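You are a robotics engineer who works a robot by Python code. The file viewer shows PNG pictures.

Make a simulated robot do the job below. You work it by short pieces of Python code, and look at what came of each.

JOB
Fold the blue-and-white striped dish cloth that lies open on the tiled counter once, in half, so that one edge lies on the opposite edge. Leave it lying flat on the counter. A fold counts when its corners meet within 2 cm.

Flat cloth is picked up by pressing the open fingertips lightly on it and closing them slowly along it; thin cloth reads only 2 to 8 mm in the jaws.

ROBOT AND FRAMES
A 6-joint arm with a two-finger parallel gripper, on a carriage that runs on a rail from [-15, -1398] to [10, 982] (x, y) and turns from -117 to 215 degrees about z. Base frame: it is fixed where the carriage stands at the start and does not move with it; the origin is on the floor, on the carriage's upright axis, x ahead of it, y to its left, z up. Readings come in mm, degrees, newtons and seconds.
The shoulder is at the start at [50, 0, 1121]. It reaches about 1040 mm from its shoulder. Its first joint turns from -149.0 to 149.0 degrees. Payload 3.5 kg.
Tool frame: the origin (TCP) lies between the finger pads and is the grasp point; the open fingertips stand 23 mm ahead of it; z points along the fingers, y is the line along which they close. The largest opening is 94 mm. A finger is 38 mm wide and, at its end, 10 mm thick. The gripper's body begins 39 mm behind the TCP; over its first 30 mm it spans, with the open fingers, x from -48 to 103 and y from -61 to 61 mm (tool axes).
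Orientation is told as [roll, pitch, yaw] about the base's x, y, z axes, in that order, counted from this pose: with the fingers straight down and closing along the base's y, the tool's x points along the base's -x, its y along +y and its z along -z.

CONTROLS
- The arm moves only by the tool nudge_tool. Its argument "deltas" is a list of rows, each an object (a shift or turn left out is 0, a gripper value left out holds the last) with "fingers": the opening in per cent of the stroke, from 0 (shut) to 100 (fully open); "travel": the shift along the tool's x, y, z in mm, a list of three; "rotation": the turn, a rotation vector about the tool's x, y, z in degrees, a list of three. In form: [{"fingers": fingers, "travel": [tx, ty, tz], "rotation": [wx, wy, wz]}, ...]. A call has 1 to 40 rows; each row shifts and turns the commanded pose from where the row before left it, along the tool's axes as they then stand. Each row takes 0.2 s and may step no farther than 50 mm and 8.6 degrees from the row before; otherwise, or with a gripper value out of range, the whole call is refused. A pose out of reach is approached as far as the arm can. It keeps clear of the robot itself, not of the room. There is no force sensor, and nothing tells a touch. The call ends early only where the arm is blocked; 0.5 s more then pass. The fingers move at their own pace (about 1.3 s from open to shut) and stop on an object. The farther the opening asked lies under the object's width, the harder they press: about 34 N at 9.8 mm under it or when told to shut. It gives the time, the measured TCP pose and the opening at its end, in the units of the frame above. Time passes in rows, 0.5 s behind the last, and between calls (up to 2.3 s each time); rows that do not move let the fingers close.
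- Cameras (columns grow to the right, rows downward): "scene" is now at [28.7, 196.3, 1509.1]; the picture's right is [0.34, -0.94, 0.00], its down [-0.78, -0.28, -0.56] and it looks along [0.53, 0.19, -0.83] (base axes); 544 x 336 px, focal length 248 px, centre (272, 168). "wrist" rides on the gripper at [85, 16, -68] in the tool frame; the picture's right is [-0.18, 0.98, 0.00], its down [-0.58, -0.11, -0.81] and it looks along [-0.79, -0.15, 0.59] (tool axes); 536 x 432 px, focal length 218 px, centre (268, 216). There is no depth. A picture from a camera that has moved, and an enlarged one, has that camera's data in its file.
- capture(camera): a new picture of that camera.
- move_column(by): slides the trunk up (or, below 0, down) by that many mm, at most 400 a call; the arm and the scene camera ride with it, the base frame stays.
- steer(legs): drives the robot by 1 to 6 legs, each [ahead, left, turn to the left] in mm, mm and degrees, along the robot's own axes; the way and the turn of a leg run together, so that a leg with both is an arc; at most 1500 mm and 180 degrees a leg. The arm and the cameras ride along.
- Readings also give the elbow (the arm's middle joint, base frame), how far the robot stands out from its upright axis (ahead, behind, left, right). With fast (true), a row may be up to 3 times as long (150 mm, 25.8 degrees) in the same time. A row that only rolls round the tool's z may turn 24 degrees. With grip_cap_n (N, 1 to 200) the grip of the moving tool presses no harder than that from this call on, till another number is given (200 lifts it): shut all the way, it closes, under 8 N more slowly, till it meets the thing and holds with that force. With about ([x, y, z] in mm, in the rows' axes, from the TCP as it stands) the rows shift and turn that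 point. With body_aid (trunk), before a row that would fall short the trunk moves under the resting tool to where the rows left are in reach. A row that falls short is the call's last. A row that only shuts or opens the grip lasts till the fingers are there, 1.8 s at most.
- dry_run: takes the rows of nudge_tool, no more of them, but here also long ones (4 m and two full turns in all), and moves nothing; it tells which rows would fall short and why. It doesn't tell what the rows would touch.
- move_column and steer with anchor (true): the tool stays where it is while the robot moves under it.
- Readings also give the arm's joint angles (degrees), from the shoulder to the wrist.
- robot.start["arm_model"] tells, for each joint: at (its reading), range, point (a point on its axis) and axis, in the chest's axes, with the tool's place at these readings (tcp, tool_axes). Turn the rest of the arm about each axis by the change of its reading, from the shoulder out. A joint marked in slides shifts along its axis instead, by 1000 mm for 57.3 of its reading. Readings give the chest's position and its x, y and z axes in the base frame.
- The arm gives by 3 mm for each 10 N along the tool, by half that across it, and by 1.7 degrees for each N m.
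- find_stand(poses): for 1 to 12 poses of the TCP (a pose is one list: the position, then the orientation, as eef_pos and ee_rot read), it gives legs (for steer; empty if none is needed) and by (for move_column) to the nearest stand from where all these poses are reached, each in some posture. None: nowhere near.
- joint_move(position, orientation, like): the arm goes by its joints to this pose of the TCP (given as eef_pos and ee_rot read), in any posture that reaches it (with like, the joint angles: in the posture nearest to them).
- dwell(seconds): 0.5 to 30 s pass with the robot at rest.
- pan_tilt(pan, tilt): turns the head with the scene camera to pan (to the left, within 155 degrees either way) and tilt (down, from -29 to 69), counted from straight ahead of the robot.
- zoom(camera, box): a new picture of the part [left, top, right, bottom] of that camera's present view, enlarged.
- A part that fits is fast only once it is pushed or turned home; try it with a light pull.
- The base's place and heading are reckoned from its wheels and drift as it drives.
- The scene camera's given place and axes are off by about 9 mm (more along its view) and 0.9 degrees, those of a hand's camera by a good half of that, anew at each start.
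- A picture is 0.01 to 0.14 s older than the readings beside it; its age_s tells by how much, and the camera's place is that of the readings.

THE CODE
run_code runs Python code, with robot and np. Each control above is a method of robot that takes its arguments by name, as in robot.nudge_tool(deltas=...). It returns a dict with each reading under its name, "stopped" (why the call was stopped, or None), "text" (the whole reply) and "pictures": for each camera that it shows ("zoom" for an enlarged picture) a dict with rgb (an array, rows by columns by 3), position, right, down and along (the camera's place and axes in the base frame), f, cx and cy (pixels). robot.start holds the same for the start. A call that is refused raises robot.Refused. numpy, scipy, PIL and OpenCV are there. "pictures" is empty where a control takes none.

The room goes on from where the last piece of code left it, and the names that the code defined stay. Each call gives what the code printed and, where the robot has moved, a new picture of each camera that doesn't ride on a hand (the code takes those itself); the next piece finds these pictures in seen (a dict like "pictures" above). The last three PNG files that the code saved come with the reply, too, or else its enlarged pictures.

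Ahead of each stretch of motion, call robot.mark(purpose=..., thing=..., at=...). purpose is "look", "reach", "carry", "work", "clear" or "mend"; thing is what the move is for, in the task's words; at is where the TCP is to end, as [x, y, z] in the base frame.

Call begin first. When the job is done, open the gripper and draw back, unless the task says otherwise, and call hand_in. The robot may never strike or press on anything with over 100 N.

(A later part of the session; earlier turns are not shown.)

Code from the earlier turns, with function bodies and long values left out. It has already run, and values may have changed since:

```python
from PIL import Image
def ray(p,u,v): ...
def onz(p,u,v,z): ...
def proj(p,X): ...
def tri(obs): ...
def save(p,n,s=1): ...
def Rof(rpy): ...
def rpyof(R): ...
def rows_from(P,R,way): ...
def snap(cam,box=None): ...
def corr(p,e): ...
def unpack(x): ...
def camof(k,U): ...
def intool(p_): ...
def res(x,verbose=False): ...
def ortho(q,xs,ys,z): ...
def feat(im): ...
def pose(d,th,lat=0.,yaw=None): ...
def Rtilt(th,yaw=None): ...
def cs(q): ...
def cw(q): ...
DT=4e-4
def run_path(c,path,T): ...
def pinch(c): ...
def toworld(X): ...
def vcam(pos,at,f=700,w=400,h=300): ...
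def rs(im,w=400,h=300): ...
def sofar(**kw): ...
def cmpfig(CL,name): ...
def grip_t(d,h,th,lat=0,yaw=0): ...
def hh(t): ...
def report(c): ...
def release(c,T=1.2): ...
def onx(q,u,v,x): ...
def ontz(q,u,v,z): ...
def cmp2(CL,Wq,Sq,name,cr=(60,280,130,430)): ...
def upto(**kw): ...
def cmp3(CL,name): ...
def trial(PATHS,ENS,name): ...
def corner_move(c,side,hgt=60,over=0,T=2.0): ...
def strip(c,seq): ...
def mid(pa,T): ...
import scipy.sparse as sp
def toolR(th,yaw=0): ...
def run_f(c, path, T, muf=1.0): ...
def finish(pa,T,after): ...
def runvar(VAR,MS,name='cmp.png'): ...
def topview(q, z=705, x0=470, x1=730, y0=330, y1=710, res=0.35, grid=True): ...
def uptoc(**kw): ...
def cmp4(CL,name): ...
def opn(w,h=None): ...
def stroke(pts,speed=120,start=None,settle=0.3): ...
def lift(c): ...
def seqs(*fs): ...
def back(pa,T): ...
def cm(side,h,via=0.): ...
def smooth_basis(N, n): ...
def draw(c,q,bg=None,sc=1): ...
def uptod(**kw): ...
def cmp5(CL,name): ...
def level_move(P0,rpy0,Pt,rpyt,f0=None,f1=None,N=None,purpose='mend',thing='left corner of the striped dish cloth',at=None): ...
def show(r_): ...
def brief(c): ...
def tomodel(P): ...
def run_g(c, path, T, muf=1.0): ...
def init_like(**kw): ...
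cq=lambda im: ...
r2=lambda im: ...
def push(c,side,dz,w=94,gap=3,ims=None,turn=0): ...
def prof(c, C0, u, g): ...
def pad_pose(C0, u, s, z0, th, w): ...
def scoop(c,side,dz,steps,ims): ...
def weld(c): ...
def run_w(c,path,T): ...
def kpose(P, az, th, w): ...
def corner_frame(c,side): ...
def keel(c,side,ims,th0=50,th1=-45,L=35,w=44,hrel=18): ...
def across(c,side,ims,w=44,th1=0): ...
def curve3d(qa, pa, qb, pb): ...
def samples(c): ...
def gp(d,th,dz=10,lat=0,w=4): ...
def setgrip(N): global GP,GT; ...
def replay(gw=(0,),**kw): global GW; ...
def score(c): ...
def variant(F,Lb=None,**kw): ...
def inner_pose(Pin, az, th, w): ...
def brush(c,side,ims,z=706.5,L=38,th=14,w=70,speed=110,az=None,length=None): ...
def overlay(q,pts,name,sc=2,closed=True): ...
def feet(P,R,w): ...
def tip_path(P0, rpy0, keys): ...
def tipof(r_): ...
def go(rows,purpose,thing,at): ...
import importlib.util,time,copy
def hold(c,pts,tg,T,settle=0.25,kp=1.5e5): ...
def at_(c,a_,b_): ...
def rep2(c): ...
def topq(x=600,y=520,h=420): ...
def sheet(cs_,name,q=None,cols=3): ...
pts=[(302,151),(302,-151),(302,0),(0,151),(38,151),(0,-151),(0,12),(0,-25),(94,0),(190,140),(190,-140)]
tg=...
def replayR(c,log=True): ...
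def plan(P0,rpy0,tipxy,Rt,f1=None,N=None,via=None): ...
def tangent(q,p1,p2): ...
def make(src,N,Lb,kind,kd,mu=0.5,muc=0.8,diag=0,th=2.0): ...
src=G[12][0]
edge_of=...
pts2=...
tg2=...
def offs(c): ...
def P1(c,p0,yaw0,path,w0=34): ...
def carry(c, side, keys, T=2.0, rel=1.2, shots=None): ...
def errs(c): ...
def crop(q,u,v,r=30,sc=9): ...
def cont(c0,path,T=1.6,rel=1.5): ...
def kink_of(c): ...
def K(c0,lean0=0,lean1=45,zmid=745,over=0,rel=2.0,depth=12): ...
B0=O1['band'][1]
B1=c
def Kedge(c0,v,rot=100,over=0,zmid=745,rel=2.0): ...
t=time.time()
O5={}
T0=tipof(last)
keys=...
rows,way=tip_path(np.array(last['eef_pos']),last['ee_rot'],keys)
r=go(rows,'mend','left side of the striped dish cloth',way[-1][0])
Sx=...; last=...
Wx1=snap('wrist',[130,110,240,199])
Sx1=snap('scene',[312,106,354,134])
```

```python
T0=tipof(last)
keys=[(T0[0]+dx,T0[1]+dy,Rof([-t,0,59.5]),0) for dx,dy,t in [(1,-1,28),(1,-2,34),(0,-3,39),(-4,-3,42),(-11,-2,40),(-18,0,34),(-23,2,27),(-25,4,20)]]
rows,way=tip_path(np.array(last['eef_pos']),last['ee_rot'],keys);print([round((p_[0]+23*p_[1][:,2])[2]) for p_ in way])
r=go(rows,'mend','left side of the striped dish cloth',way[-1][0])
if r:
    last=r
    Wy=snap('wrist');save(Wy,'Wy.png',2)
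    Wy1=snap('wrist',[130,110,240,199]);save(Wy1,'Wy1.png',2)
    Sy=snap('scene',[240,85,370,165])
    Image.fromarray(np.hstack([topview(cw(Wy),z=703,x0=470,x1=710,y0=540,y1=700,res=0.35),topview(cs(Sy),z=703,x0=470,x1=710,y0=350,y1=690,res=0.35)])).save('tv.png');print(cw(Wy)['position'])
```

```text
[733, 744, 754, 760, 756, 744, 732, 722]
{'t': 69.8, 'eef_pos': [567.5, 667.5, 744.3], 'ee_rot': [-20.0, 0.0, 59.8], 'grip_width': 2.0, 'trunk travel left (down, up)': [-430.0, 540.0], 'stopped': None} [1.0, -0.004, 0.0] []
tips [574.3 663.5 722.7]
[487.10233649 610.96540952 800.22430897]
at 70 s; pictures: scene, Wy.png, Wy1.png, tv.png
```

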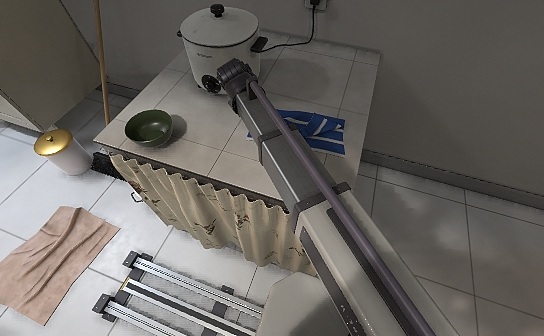

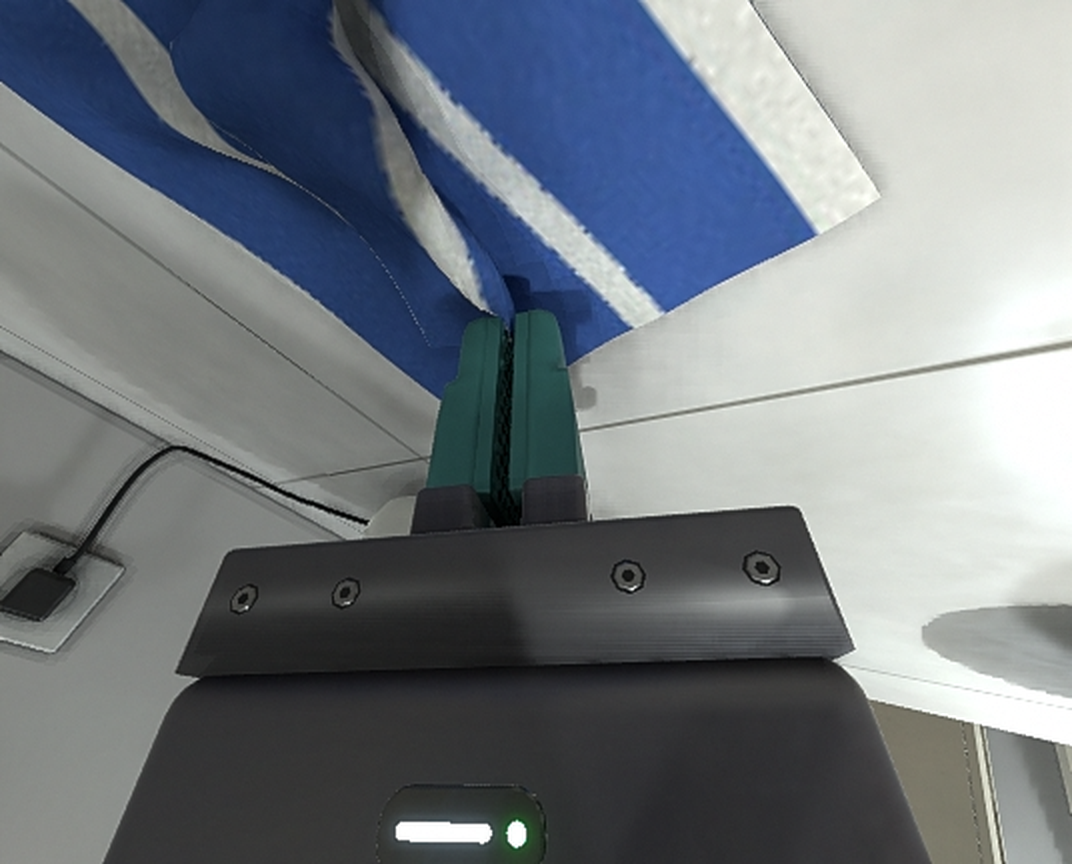

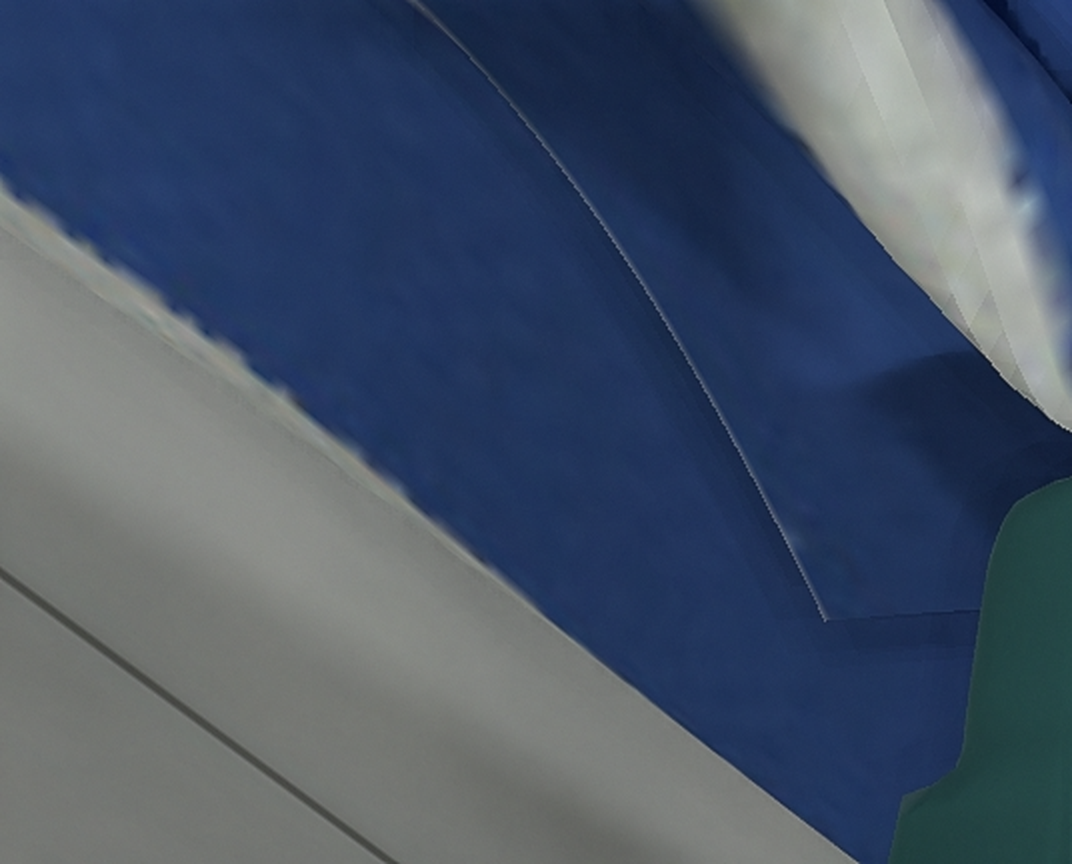

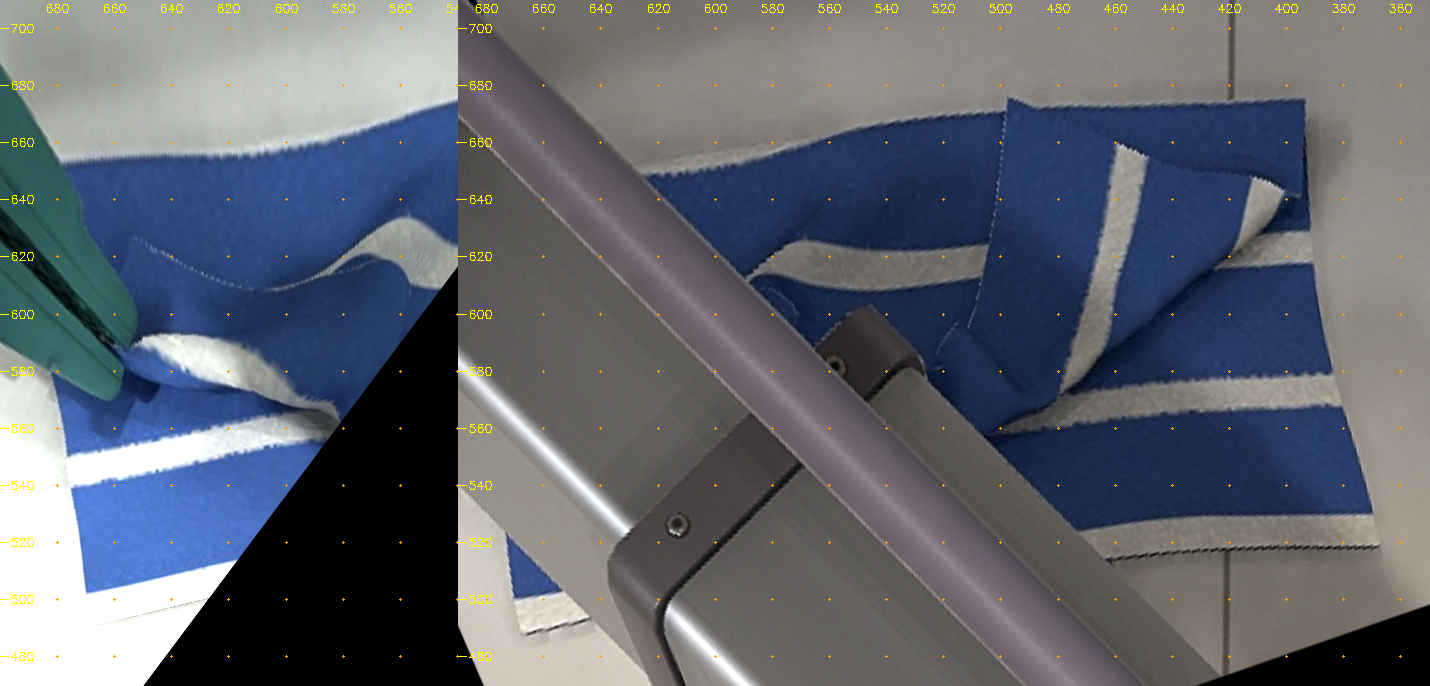

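```python
def zt_(t_): return 710+195*(1-np.cos(np.radians(t_)))
def replayP1(c):
    c.anc=np.zeros((samples(c).shape[0],3));p0=(678.5,643.5)
    run_g(c,[[*p0,735,0,0,48,34],[*p0,708.5,0,0,48,34]],0.2);run_g(c,[[*p0,708.5,0,0,48,34],[*p0,709.5,0,0,48,6]],0.4);n=weld(c)
    run_w(c,[[p0[0]-56*s,p0[1]+16*s,zt_(t_),-t_,0,48.4+10.6*s,6] for s,t_ in [(0,0),(0.06,6.5),(0.18,13),(0.35,18),(0.55,20.5),(0.74,21),(0.9,21),(1,21)]],1.2)
    print('  1',n,offs(c),at_(c,302,151),at_(c,302,-151));g=c.g
    run_w(c,[g]+[[g[0]+dx,g[1]+dy,zt_(t_),-t_,0,59,6] for dx,dy,t_ in [(0,-1,27),(0,-2,33),(-2,-3,38),(-5,-3,40),(-11,-2,38),(-17,0,33),(-21,1,27),(-23,2,22)]],1.3)
    print('  2',offs(c),at_(c,302,151),at_(c,302,-151));g=c.g
    run_w(c,[g]+[[g[0]+dx,g[1]+dy,zt_(t_),-t_,0,59,6] for dx,dy,t_ in [(1,-1,28),(1,-2,34),(0,-3,39),(-4,-3,42),(-11,-2,40),(-18,0,34),(-23,2,27),(-25,4,20),(-25,4,20)]],1.4)
    print('  3',offs(c),at_(c,302,151),at_(c,302,-151),at_(c,0,-151));return c
t=time.time();H3={}
tg3=[list(p_) for p_ in tg2];tg3[3][2]=722;tg3[5][2]=720;tg3[9][0]+=8;tg3[13][0]+=8
for key in [(21,13,'h',1.2e5,0.25,1.0,2),(21,13,'h',4e4,0.17,1.0,2)]:
    c=make(src,*key);c.mu=0.5;hold(c,pts,tg,0.1,0.1);hold(c,pts2,tg3,0.6,0.2);c.mu=key[4];release(c,0.6);print(key,offs(c),rep2(c))
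    H3[key]=(copy.deepcopy(c),replayP1(c));print(round(time.time()-t))
sheet([x for v in H3.values() for x in v],'mod.png',q=topq(600,520,420),cols=2)
```

```text
(21, 13, 'h', 120000.0, 0.25, 1.0, 2) [[33.0, -4.0], [17.0, 1.0], [6.0, 8.0]] tipL [706. 607. 708.] tipR [663. 452. 715.] NL [561. 678. 700.] NR [502. 382. 700.] mid [609. 522. 704.] up94 [651. 542. 703.] xmax 724 top 725
  1 15 [[0.0, 2.0], [10.0, 1.0], [9.0, 6.0]] [553. 678. 700.] [504. 380. 700.]
  2 [[-7.0, 1.0], [1.0, 2.0], [6.0, 6.0]] [537. 679. 700.] [508. 378. 700.]
  3 [[-22.0, 0.0], [-5.0, 1.0], [6.0, 7.0]] [525. 681. 700.] [512. 379. 700.] [643. 486. 706.]
29
(21, 13, 'h', 40000.0, 0.17, 1.0, 2) [[33.0, -3.0], [15.0, 2.0], [6.0, 7.0]] tipL [708. 593. 708.] tipR [669. 450. 716.] NL [561. 679. 700.] NR [501. 383. 700.] mid [604. 520. 704.] up94 [649. 543. 702.] xmax 723 top 722
  1 14 [[2.0, 3.0], [13.0, 2.0], [4.0, 6.0]] [546. 677. 700.] [504. 378. 700.]
  2 [[-5.0, 2.0], [3.0, 4.0], [3.0, 6.0]] [529. 677. 700.] [509. 376. 700.]
  3 [[-19.0, 1.0], [-1.0, 3.0], [1.0, 4.0]] [516. 677. 700.] [514. 375. 700.] [654. 458. 706.]
54
at 70 s; pictures: mod.png
```

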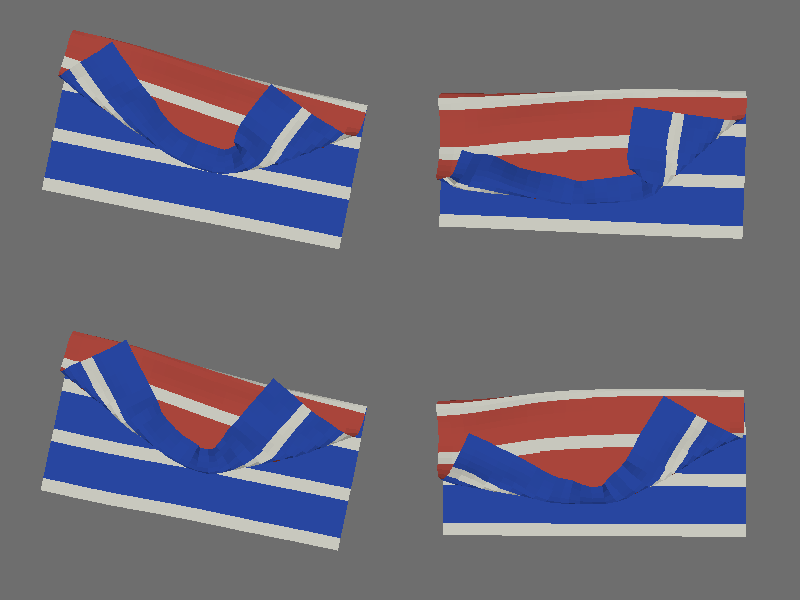

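```python
T0=tipof(last)
keys=[(T0[0]+dx,T0[1]+dy,Rof([-t,0,61]),f) for dx,dy,t,f in [(-1.5,2.5,14,0),(-3,5,9,0),(-3.3,5.2,9,12),(-3.6,5.4,9,26)]]
rows,way=tip_path(np.array(last['eef_pos']),last['ee_rot'],keys);print([round((p_[0]+23*p_[1][:,2])[2]) for p_ in way])
r=go(rows,'mend','left side of the striped dish cloth',way[-1][0]+[0,0,45])
if r:
    Wz0=snap('wrist');save(Wz0,'Wz0.png',2)
    last=robot.move_column(by=42);show(last)
    Wz=snap('wrist');save(Wz,'Wz.png',2)
    Sz=snap('scene',[240,98,370,178])
    Image.fromarray(np.hstack([topview(cw(Wz),z=703,x0=470,x1=710,y0=540,y1=700,res=0.35),topview(cs(Sz),z=703,x0=470,x1=710,y0=350,y1=690,res=0.35)])).save('tv.png');print(cw(Wz)['position'])
```

```text
[717, 713, 713, 713]
{'t': 71.4, 'eef_pos': [566.5, 671.1, 734.6], 'ee_rot': [-9.1, 0.1, 60.9], 'grip_width': 24.1, 'trunk travel left (down, up)': [-430.0, 540.0], 'stopped': None} [1.0, -0.004, 0.0] []
tips [569.7 669.3 711.9]
{'t': 72.4, 'eef_pos': [567.3, 669.9, 776.7], 'ee_rot': [-9.1, 0.1, 60.9], 'grip_width': 24.1, 'trunk travel left (down, up)': [-472.0, 498.0], 'stopped': None} [1.0, -0.004, 0.0001] []
[497.5874866  606.71753908 838.76106364]
at 72 s; pictures: scene, Wz0.png, Wz.png, tv.png
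```

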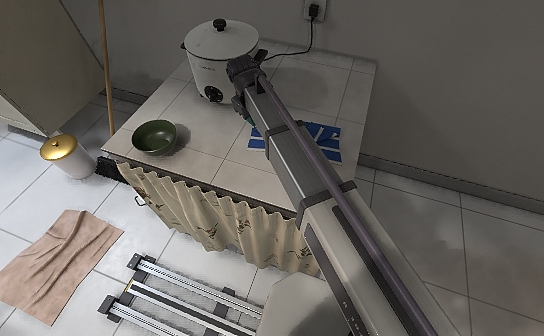

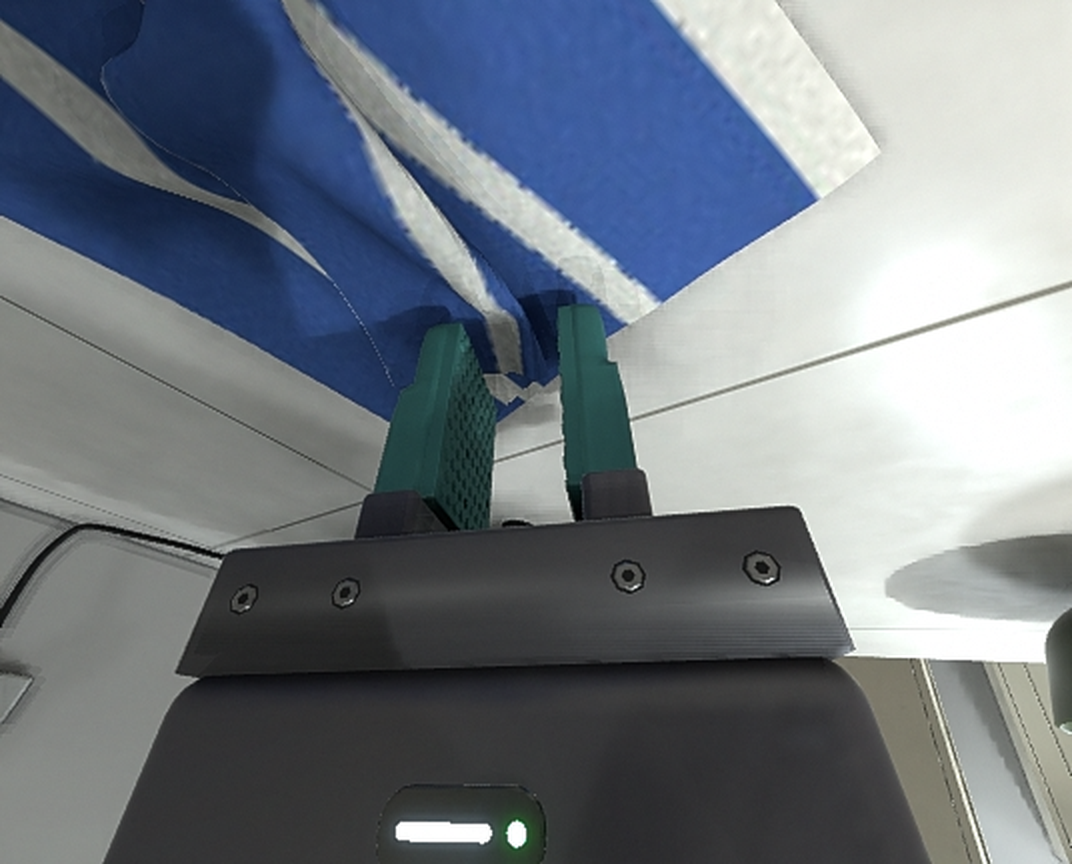

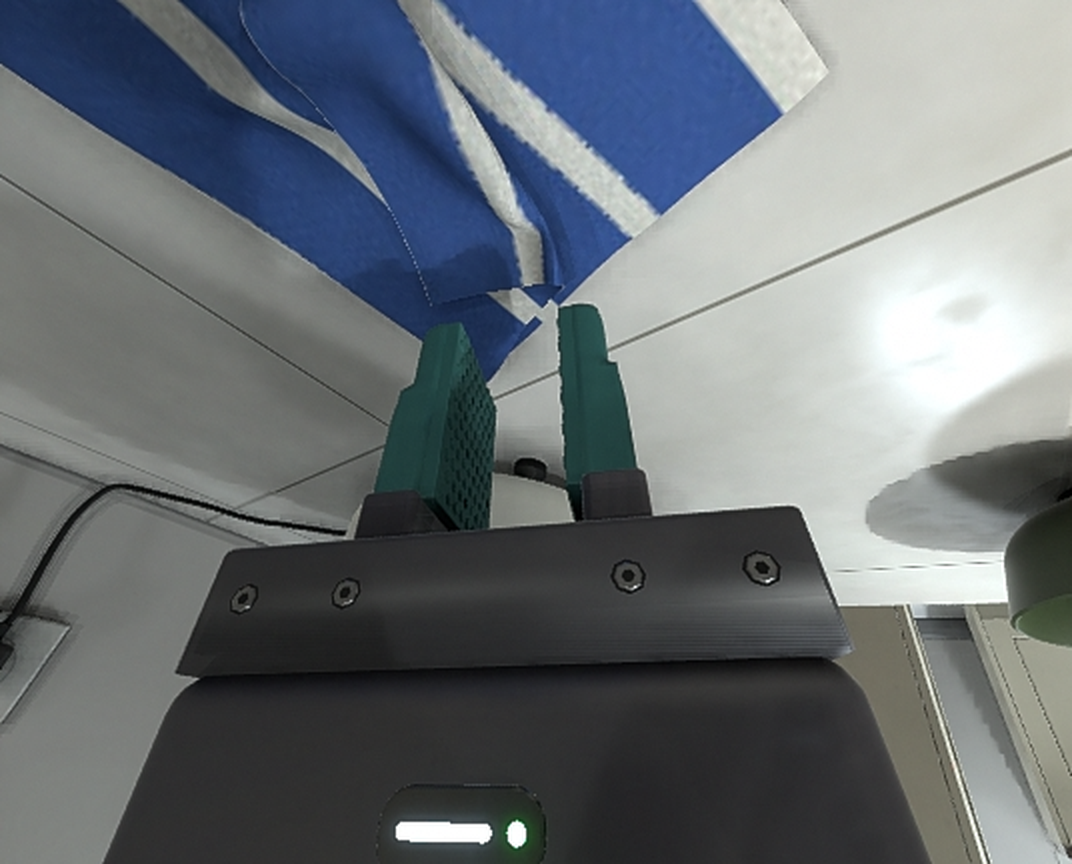

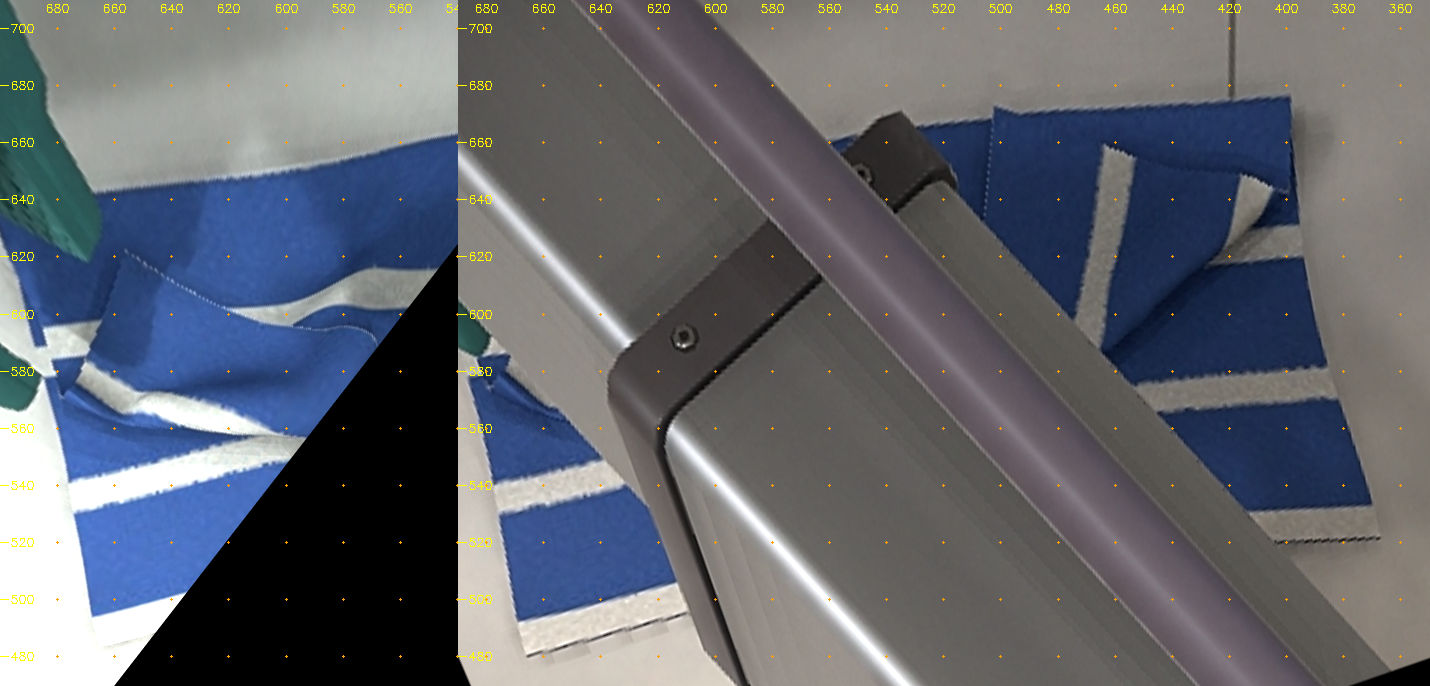

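```python
Wz1=snap('wrist',[205,105,315,194]);save(Wz1,'Wz1.png',2)
Sz1=snap('scene',[238,118,280,156]);save(Sz1,'Sz1.png',2)
Sz2=snap('scene',[300,115,348,145]);save(Sz2,'Sz2.png',2)
```

```text
at 72 s; pictures: Wz1.png, Sz1.png, Sz2.png
```

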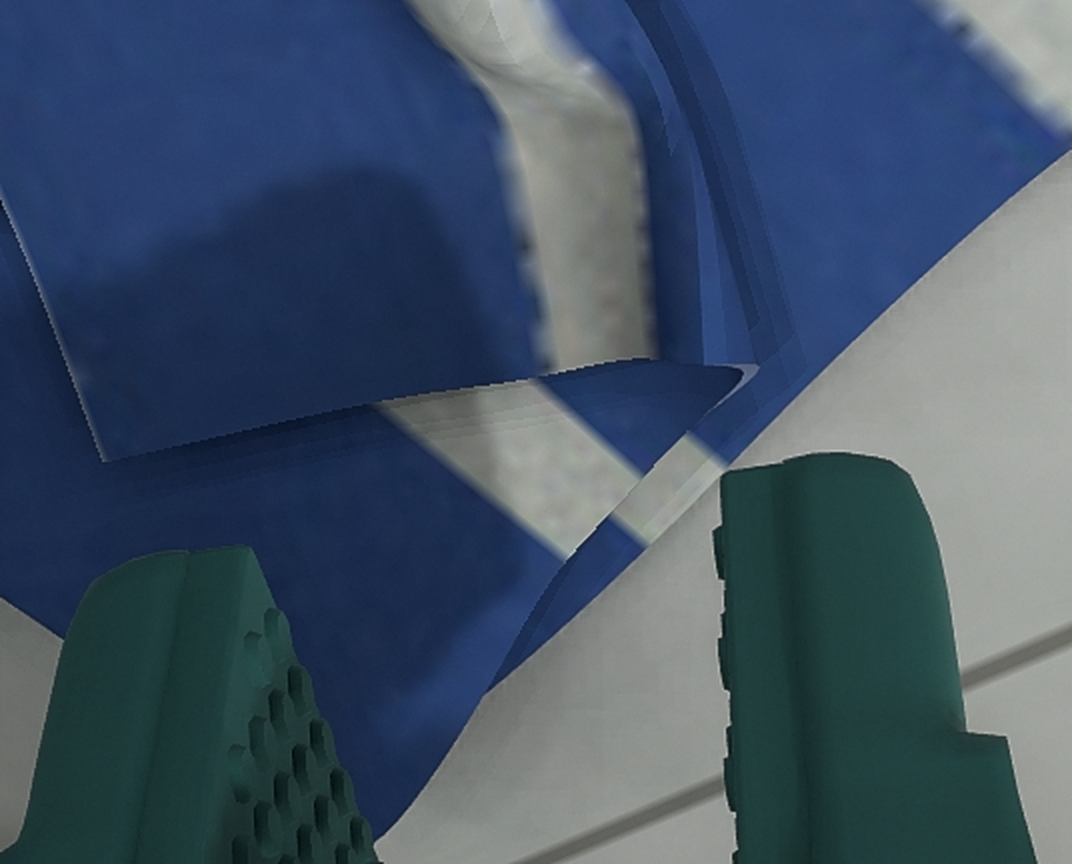

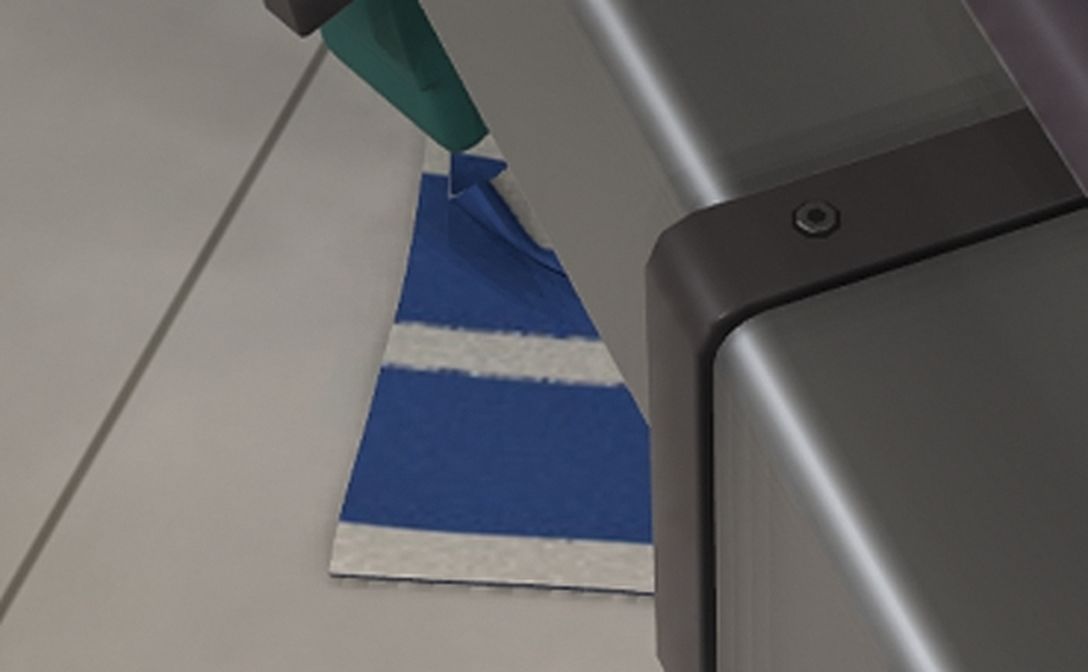

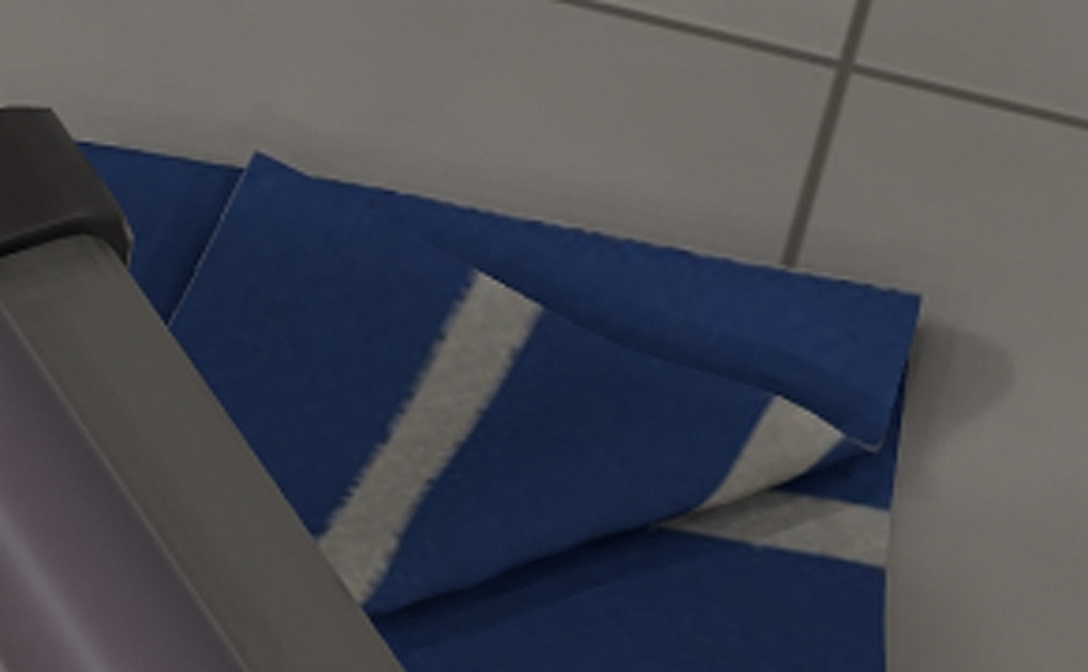

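```python
a=cw(Wz1);s=cs(Sz1);b=cw(Wz0)
print('upper stripe near',tri([(a,640/2,478/2),(s,450/2,152/2)]))
for z in (702.6,704,706,708): print(z,'up88',onz(a,640/2,478/2,z).round(1),'up100',onz(a,570/2,560/2,z).round(1))
print('bot100',onz(a,727/2,466/2,701.3).round(1),'bot112',onz(a,648/2,546/2,701.3).round(1),'scene',onz(s,422/2,173/2,701.3).round(1))
print('NL',onz(s,331/2,575/2,701).round(1),onz(cw(Wz),829/2,71/2,701).round(1))
print('crease end',tri([(a,758/2,368/2),(s,450/2,197/2)]),tri([(a,702/2,362/2),(s,468/2,187/2)]))
print('tipL',tri([(a,105/2,460/2),(b,393/2,388/2)]))
print('up100',tri([(a,570/2,560/2),(b,510/2,404/2)]),'up88',tri([(a,640/2,478/2),(b,523/2,392/2)]),'bot112',tri([(a,648/2,546/2),(b,531/2,398/2)]))
s=cs(Sz2)
for z in (711,714): print(z,'tipR',onz(s,256/2,152/2,z).round(1),'line',onz(s,245/2,168/2,z).round(1),onz(s,308/2,175/2,z).round(1),onz(s,920/2,297/2,z).round(1))
print('NR',onz(cs(Sz),0,0,701))
```

```text
upper stripe near (array([586.33049413, 683.92832492, 700.72272107]), [0.6624710258133595, 0.6624710258131823])
702.6 up88 [584.6 682.2 702.6] up100 [595.2 685.8 702.6]
704 up88 [583.7 681.4 704. ] up100 [594.2 684.9 704. ]
706 up88 [582.4 680.3 706. ] up100 [592.7 683.8 706. ]
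708 up88 [581.1 679.2 708. ] up100 [591.3 682.6 708. ]
bot100 [578.6 685.8 701.3] bot112 [589.3 688.9 701.3] scene [579.5 687.4 701.3]
NL [481.8 666.6 701. ] [483.2 665.6 701. ]
crease end (array([566.06176556, 675.15798317, 711.41904915]), [0.8116629065042262, 0.8116629065041309]) (array([568.83974207, 672.3783935 , 712.15543573]), [0.9974785377935772, 0.9974785377935327])
tipL (array([611.07959329, 651.79881431, 714.85507921]), [0.10383582947654156, 0.1038358294764966])
up100 (array([593.76930316, 685.49425964, 703.94184177]), [0.6851626660025846, 0.6851626660023113]) up88 (array([580.3516008 , 679.02048687, 708.86048156]), [0.35511958856244163, 0.3551195885625154]) bot112 (array([591.11647102, 691.90119675, 697.50940276]), [1.0552427811215745, 1.0552427811216245])
711 tipR [664.5 501.3 711. ] line [660.6 502.1 711. ] [662.3 492.6 711. ] [667.9 399.  711. ]
714 tipR [661.4 501.  714. ] line [657.5 501.7 714. ] [659.3 492.3 714. ] [664.9 399.2 714. ]
NR [708.25207717 787.58658316 701.        ]
at 72 s; pictures: none, as the robot has not moved
```

```python
for th,az in ((29,170),(31,165),(33,160)):
    rows,way=plan(last['eef_pos'],last['ee_rot'],(684,508),Rof([th,0,az-90]),f1=19)
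    print(th,az,robot.dry_run(deltas=rows)['text'][:120],way[-1][0].round(0),min(round((p_[0]+23*p_[1][:,2])[2]) for p_ in way))
rows,way=plan(last['eef_pos'],last['ee_rot'],(684,508),Rof([30,0,76]),f1=19)
r=go(rows,'mend','right corner of the striped dish cloth',[694,505,735])
if r:
    last=r
    W2a=snap('wrist');save(W2a,'W2a.png',2)
    uv=proj(cw(W2a),[661,501,714]);print(uv,cw(W2a)['position'])
    W2b=snap('wrist',[uv[0]-48,max(0,uv[1]-39),uv[0]+48,max(0,uv[1]-39)+77]);save(W2b,'W2b.png',2)
    S2a=snap('scene',[240,100,360,174]); save(S2a,'S2a.png',2)
```

```text
29 170 every row is in reach [695. 506. 796.] 752
31 165 every row is in reach [695. 505. 799.] 752
33 160 every row is in reach [696. 504. 802.] 752
{'t': 74.4, 'eef_pos': [695.4, 504.7, 799.0], 'ee_rot': [29.9, -0.1, 76.0], 'grip_width': 18.0, 'trunk travel left (down, up)': [-472.0, 498.0], 'stopped': None} [1.0, -0.0039, 0.0001] []
tips [684.3 507.5 779.1]
[239.64301747 109.8165933 ] [688.17771821 414.29306335 865.62730404]
at 74 s; pictures: scene, W2a.png, W2b.png, S2a.png
```

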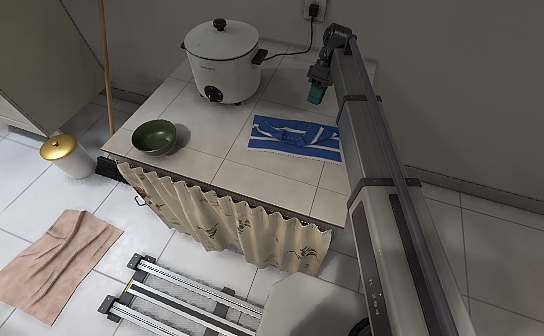

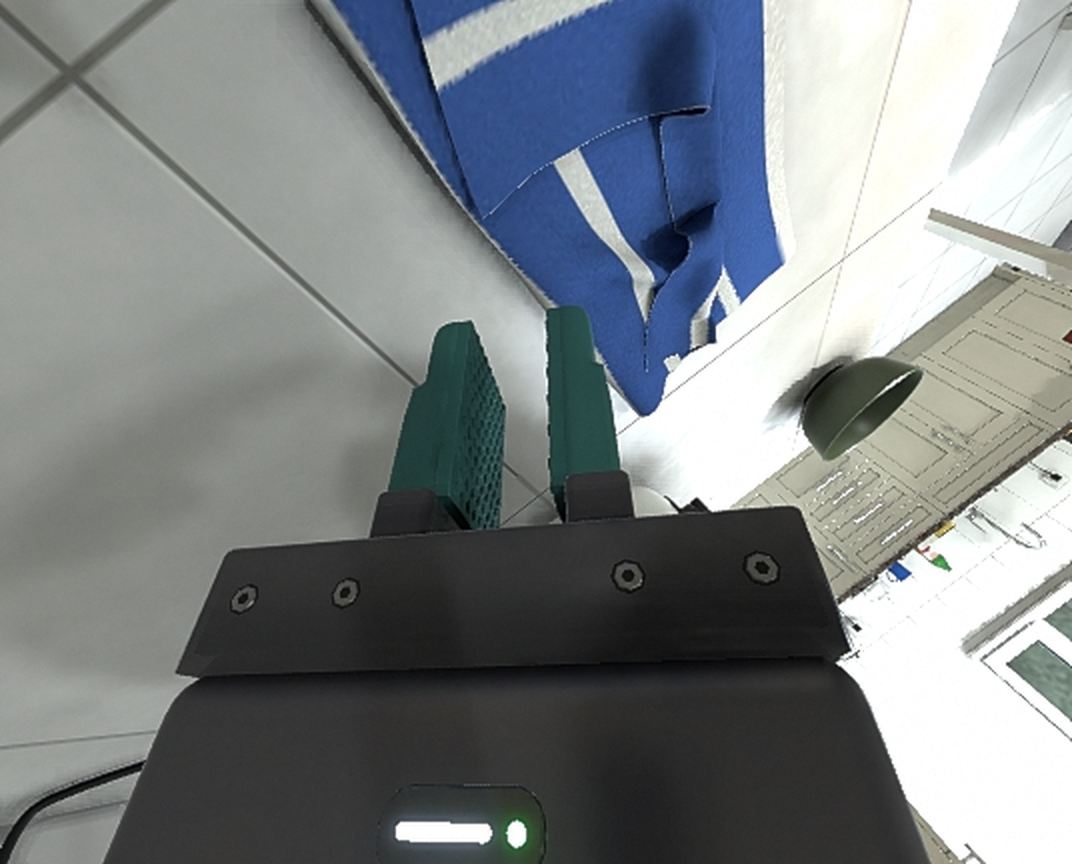

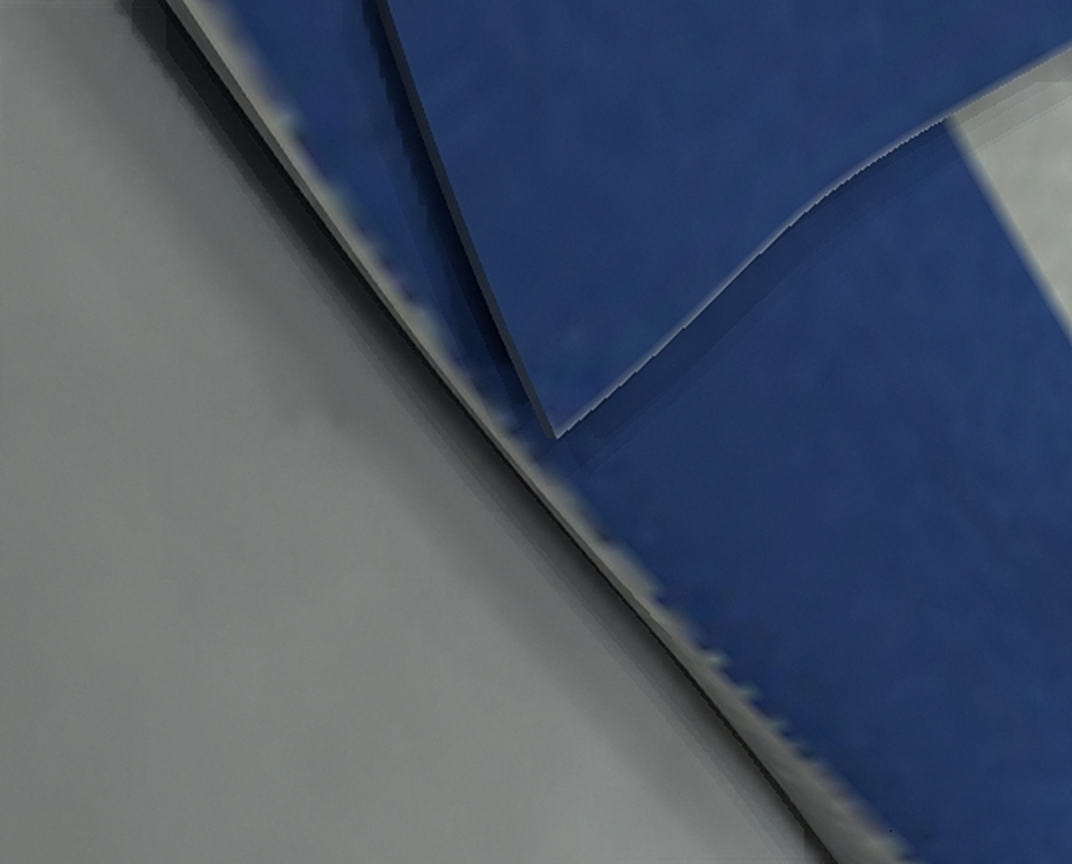

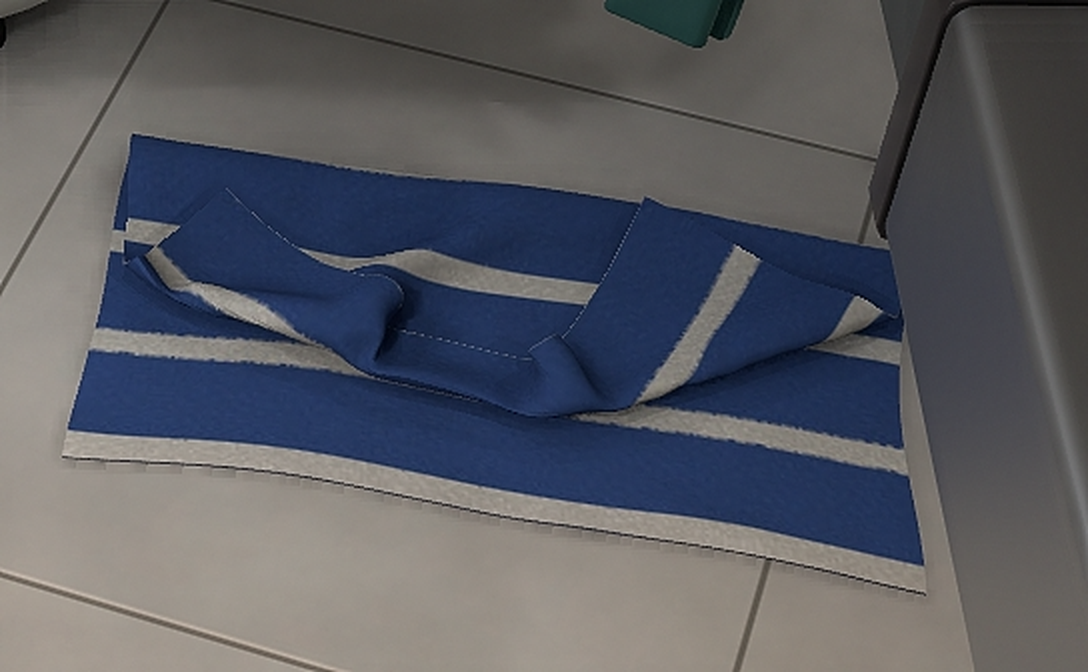

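```python
a=cw(W2b);s=cs(Sz2)
tipR,e=tri([(a,557/2,436/2),(s,256/2,152/2)]);print('tipR',tipR.round(1),e)
print('side edge',curve3d(a,[(557,436),(500,292),(440,140),(388,5)],s,[(256,152),(308,176),(430,242),(478,270)]))
print('far edge',curve3d(a,[(557,436),(660,350),(760,258),(850,178),(945,118)],cs(S2a),[(646,198),(625,238),(600,283),(580,315),(563,337)]))
n,d=tangent(a,(380,300),(600,570));print('outline',n.round(3),[round(float((d-n[1]*501-n[2]*z)/n[0]),1) for z in (703,706,709,712)])
print('stripe edge',curve3d(a,[(360,225),(470,385),(570,485),(660,595)],s,[(80,141),(245,168),(308,175),(600,236)]))
n,d=tangent(s,(150,152),(400,193));print('near line',n.round(3),[round(float((d-n[1]*501-n[2]*z)/n[0]),1) for z in (706,709,712,715)])
s=cs(S2a);print('NR',onz(s,926/2,595/2,701),'NL',onz(s,63/2,457/2,701))
w=cw(W2a)
print('kinkR',tri([(w,710/2,108/2),(s,563/2,335/2)]),tri([(w,700/2,113/2),(s,530/2,348/2)]),'kinkL',tri([(w,690/2,243/2),(s,400/2,285/2)]),'tipL',tri([(w,646/2,372/2),(s,226/2,188/2)]))
```

```text
tipR [660.  500.9 715.4] [0.08875791434981416, 0.08875791434958318]
side edge [[660.  500.9 715.4   0.1]
 [658.5 492.  714.5   0. ]
 [656.9 483.5 713.    0. ]
 [655.6 476.6 711.9   0. ]]
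far edge [[660.  500.8 715.2   0.3]
 [651.  501.9 713.6   0. ]
 [641.  504.  709.    0. ]
 [631.5 506.3 704.2   0. ]
 [623.6 507.3 704.3   0. ]]
outline [ 0.987  0.14  -0.082] [662.3, 662.6, 662.8, 663.1]
stripe edge [[663.2 485.5 710.5   0. ]
 [662.3 497.7 710.1   0. ]
 [660.1 506.9 710.9   0. ]
 [658.5 517.4 711.4   0. ]]
near line [-0.698 -0.076 -0.712] [665.9, 662.8, 659.8, 656.7]
NR [523.0332875  366.99173157 701.        ] NL [481.88654163 666.88538522 701.        ]
kinkR (array([571.19123001, 512.12974639, 729.83752239]), [1.7630560248523677, 1.7630560248525147]) (array([567.97211379, 520.59344753, 720.67682354]), [0.6650328849831779, 0.6650328849831092]) kinkL (array([580.05519372, 573.04175778, 722.13694388]), [0.6916273527748453, 0.691627352774924]) tipL (array([616.02878807, 653.86979281, 711.515211  ]), [0.19741100874260598, 0.19741100874277961])
at 74 s; pictures: none, as the robot has not moved
```

```python
Rs=Rof([24.5,0,98]);w=last['grip_width'];edge=np.array([667.5,511,0]);tc=edge+w/2*Rs[:,1]
rows,way=plan(last['eef_pos'],last['ee_rot'],tc[:2],Rs)
r=go(rows,'mend','right corner of the striped dish cloth',np.r_[way[-1][0][:2],735])
if r:
    print(edge_of(r,-1));W3a=snap('wrist',[190,70,286,147])
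    last=robot.move_column(by=float(711.5-edge_of(r,-1)[2]));show(last);print(edge_of(last,-1))
    W3=snap('wrist');save(W3,'W3.png',2)
    W3b=snap('wrist',[200,135,296,212]);save(W3b,'W3b.png',2)
    S3=snap('scene',[296,95,336,125]); save(S3,'S3.png',2)
```

```text
{'t': 75.5, 'eef_pos': [669.1, 512.3, 789.7], 'ee_rot': [24.5, -0.1, 98.3], 'grip_width': 18.0, 'trunk travel left (down, up)': [-472.0, 498.0], 'stopped': None} [1.0, -0.004, 0.0] []
tips [659.7 511.  768.8]
[667.75961576 512.14795684 765.03868915]
{'t': 76.6, 'eef_pos': [669.2, 512.3, 736.5], 'ee_rot': [24.4, -0.1, 98.1], 'grip_width': 18.0, 'trunk travel left (down, up)': [-418.0, 552.0], 'stopped': None} [1.0, -0.004, 0.0] []
[667.90170741 512.15870557 711.8363735 ]
at 77 s; pictures: scene, W3.png, W3b.png, S3.png
```

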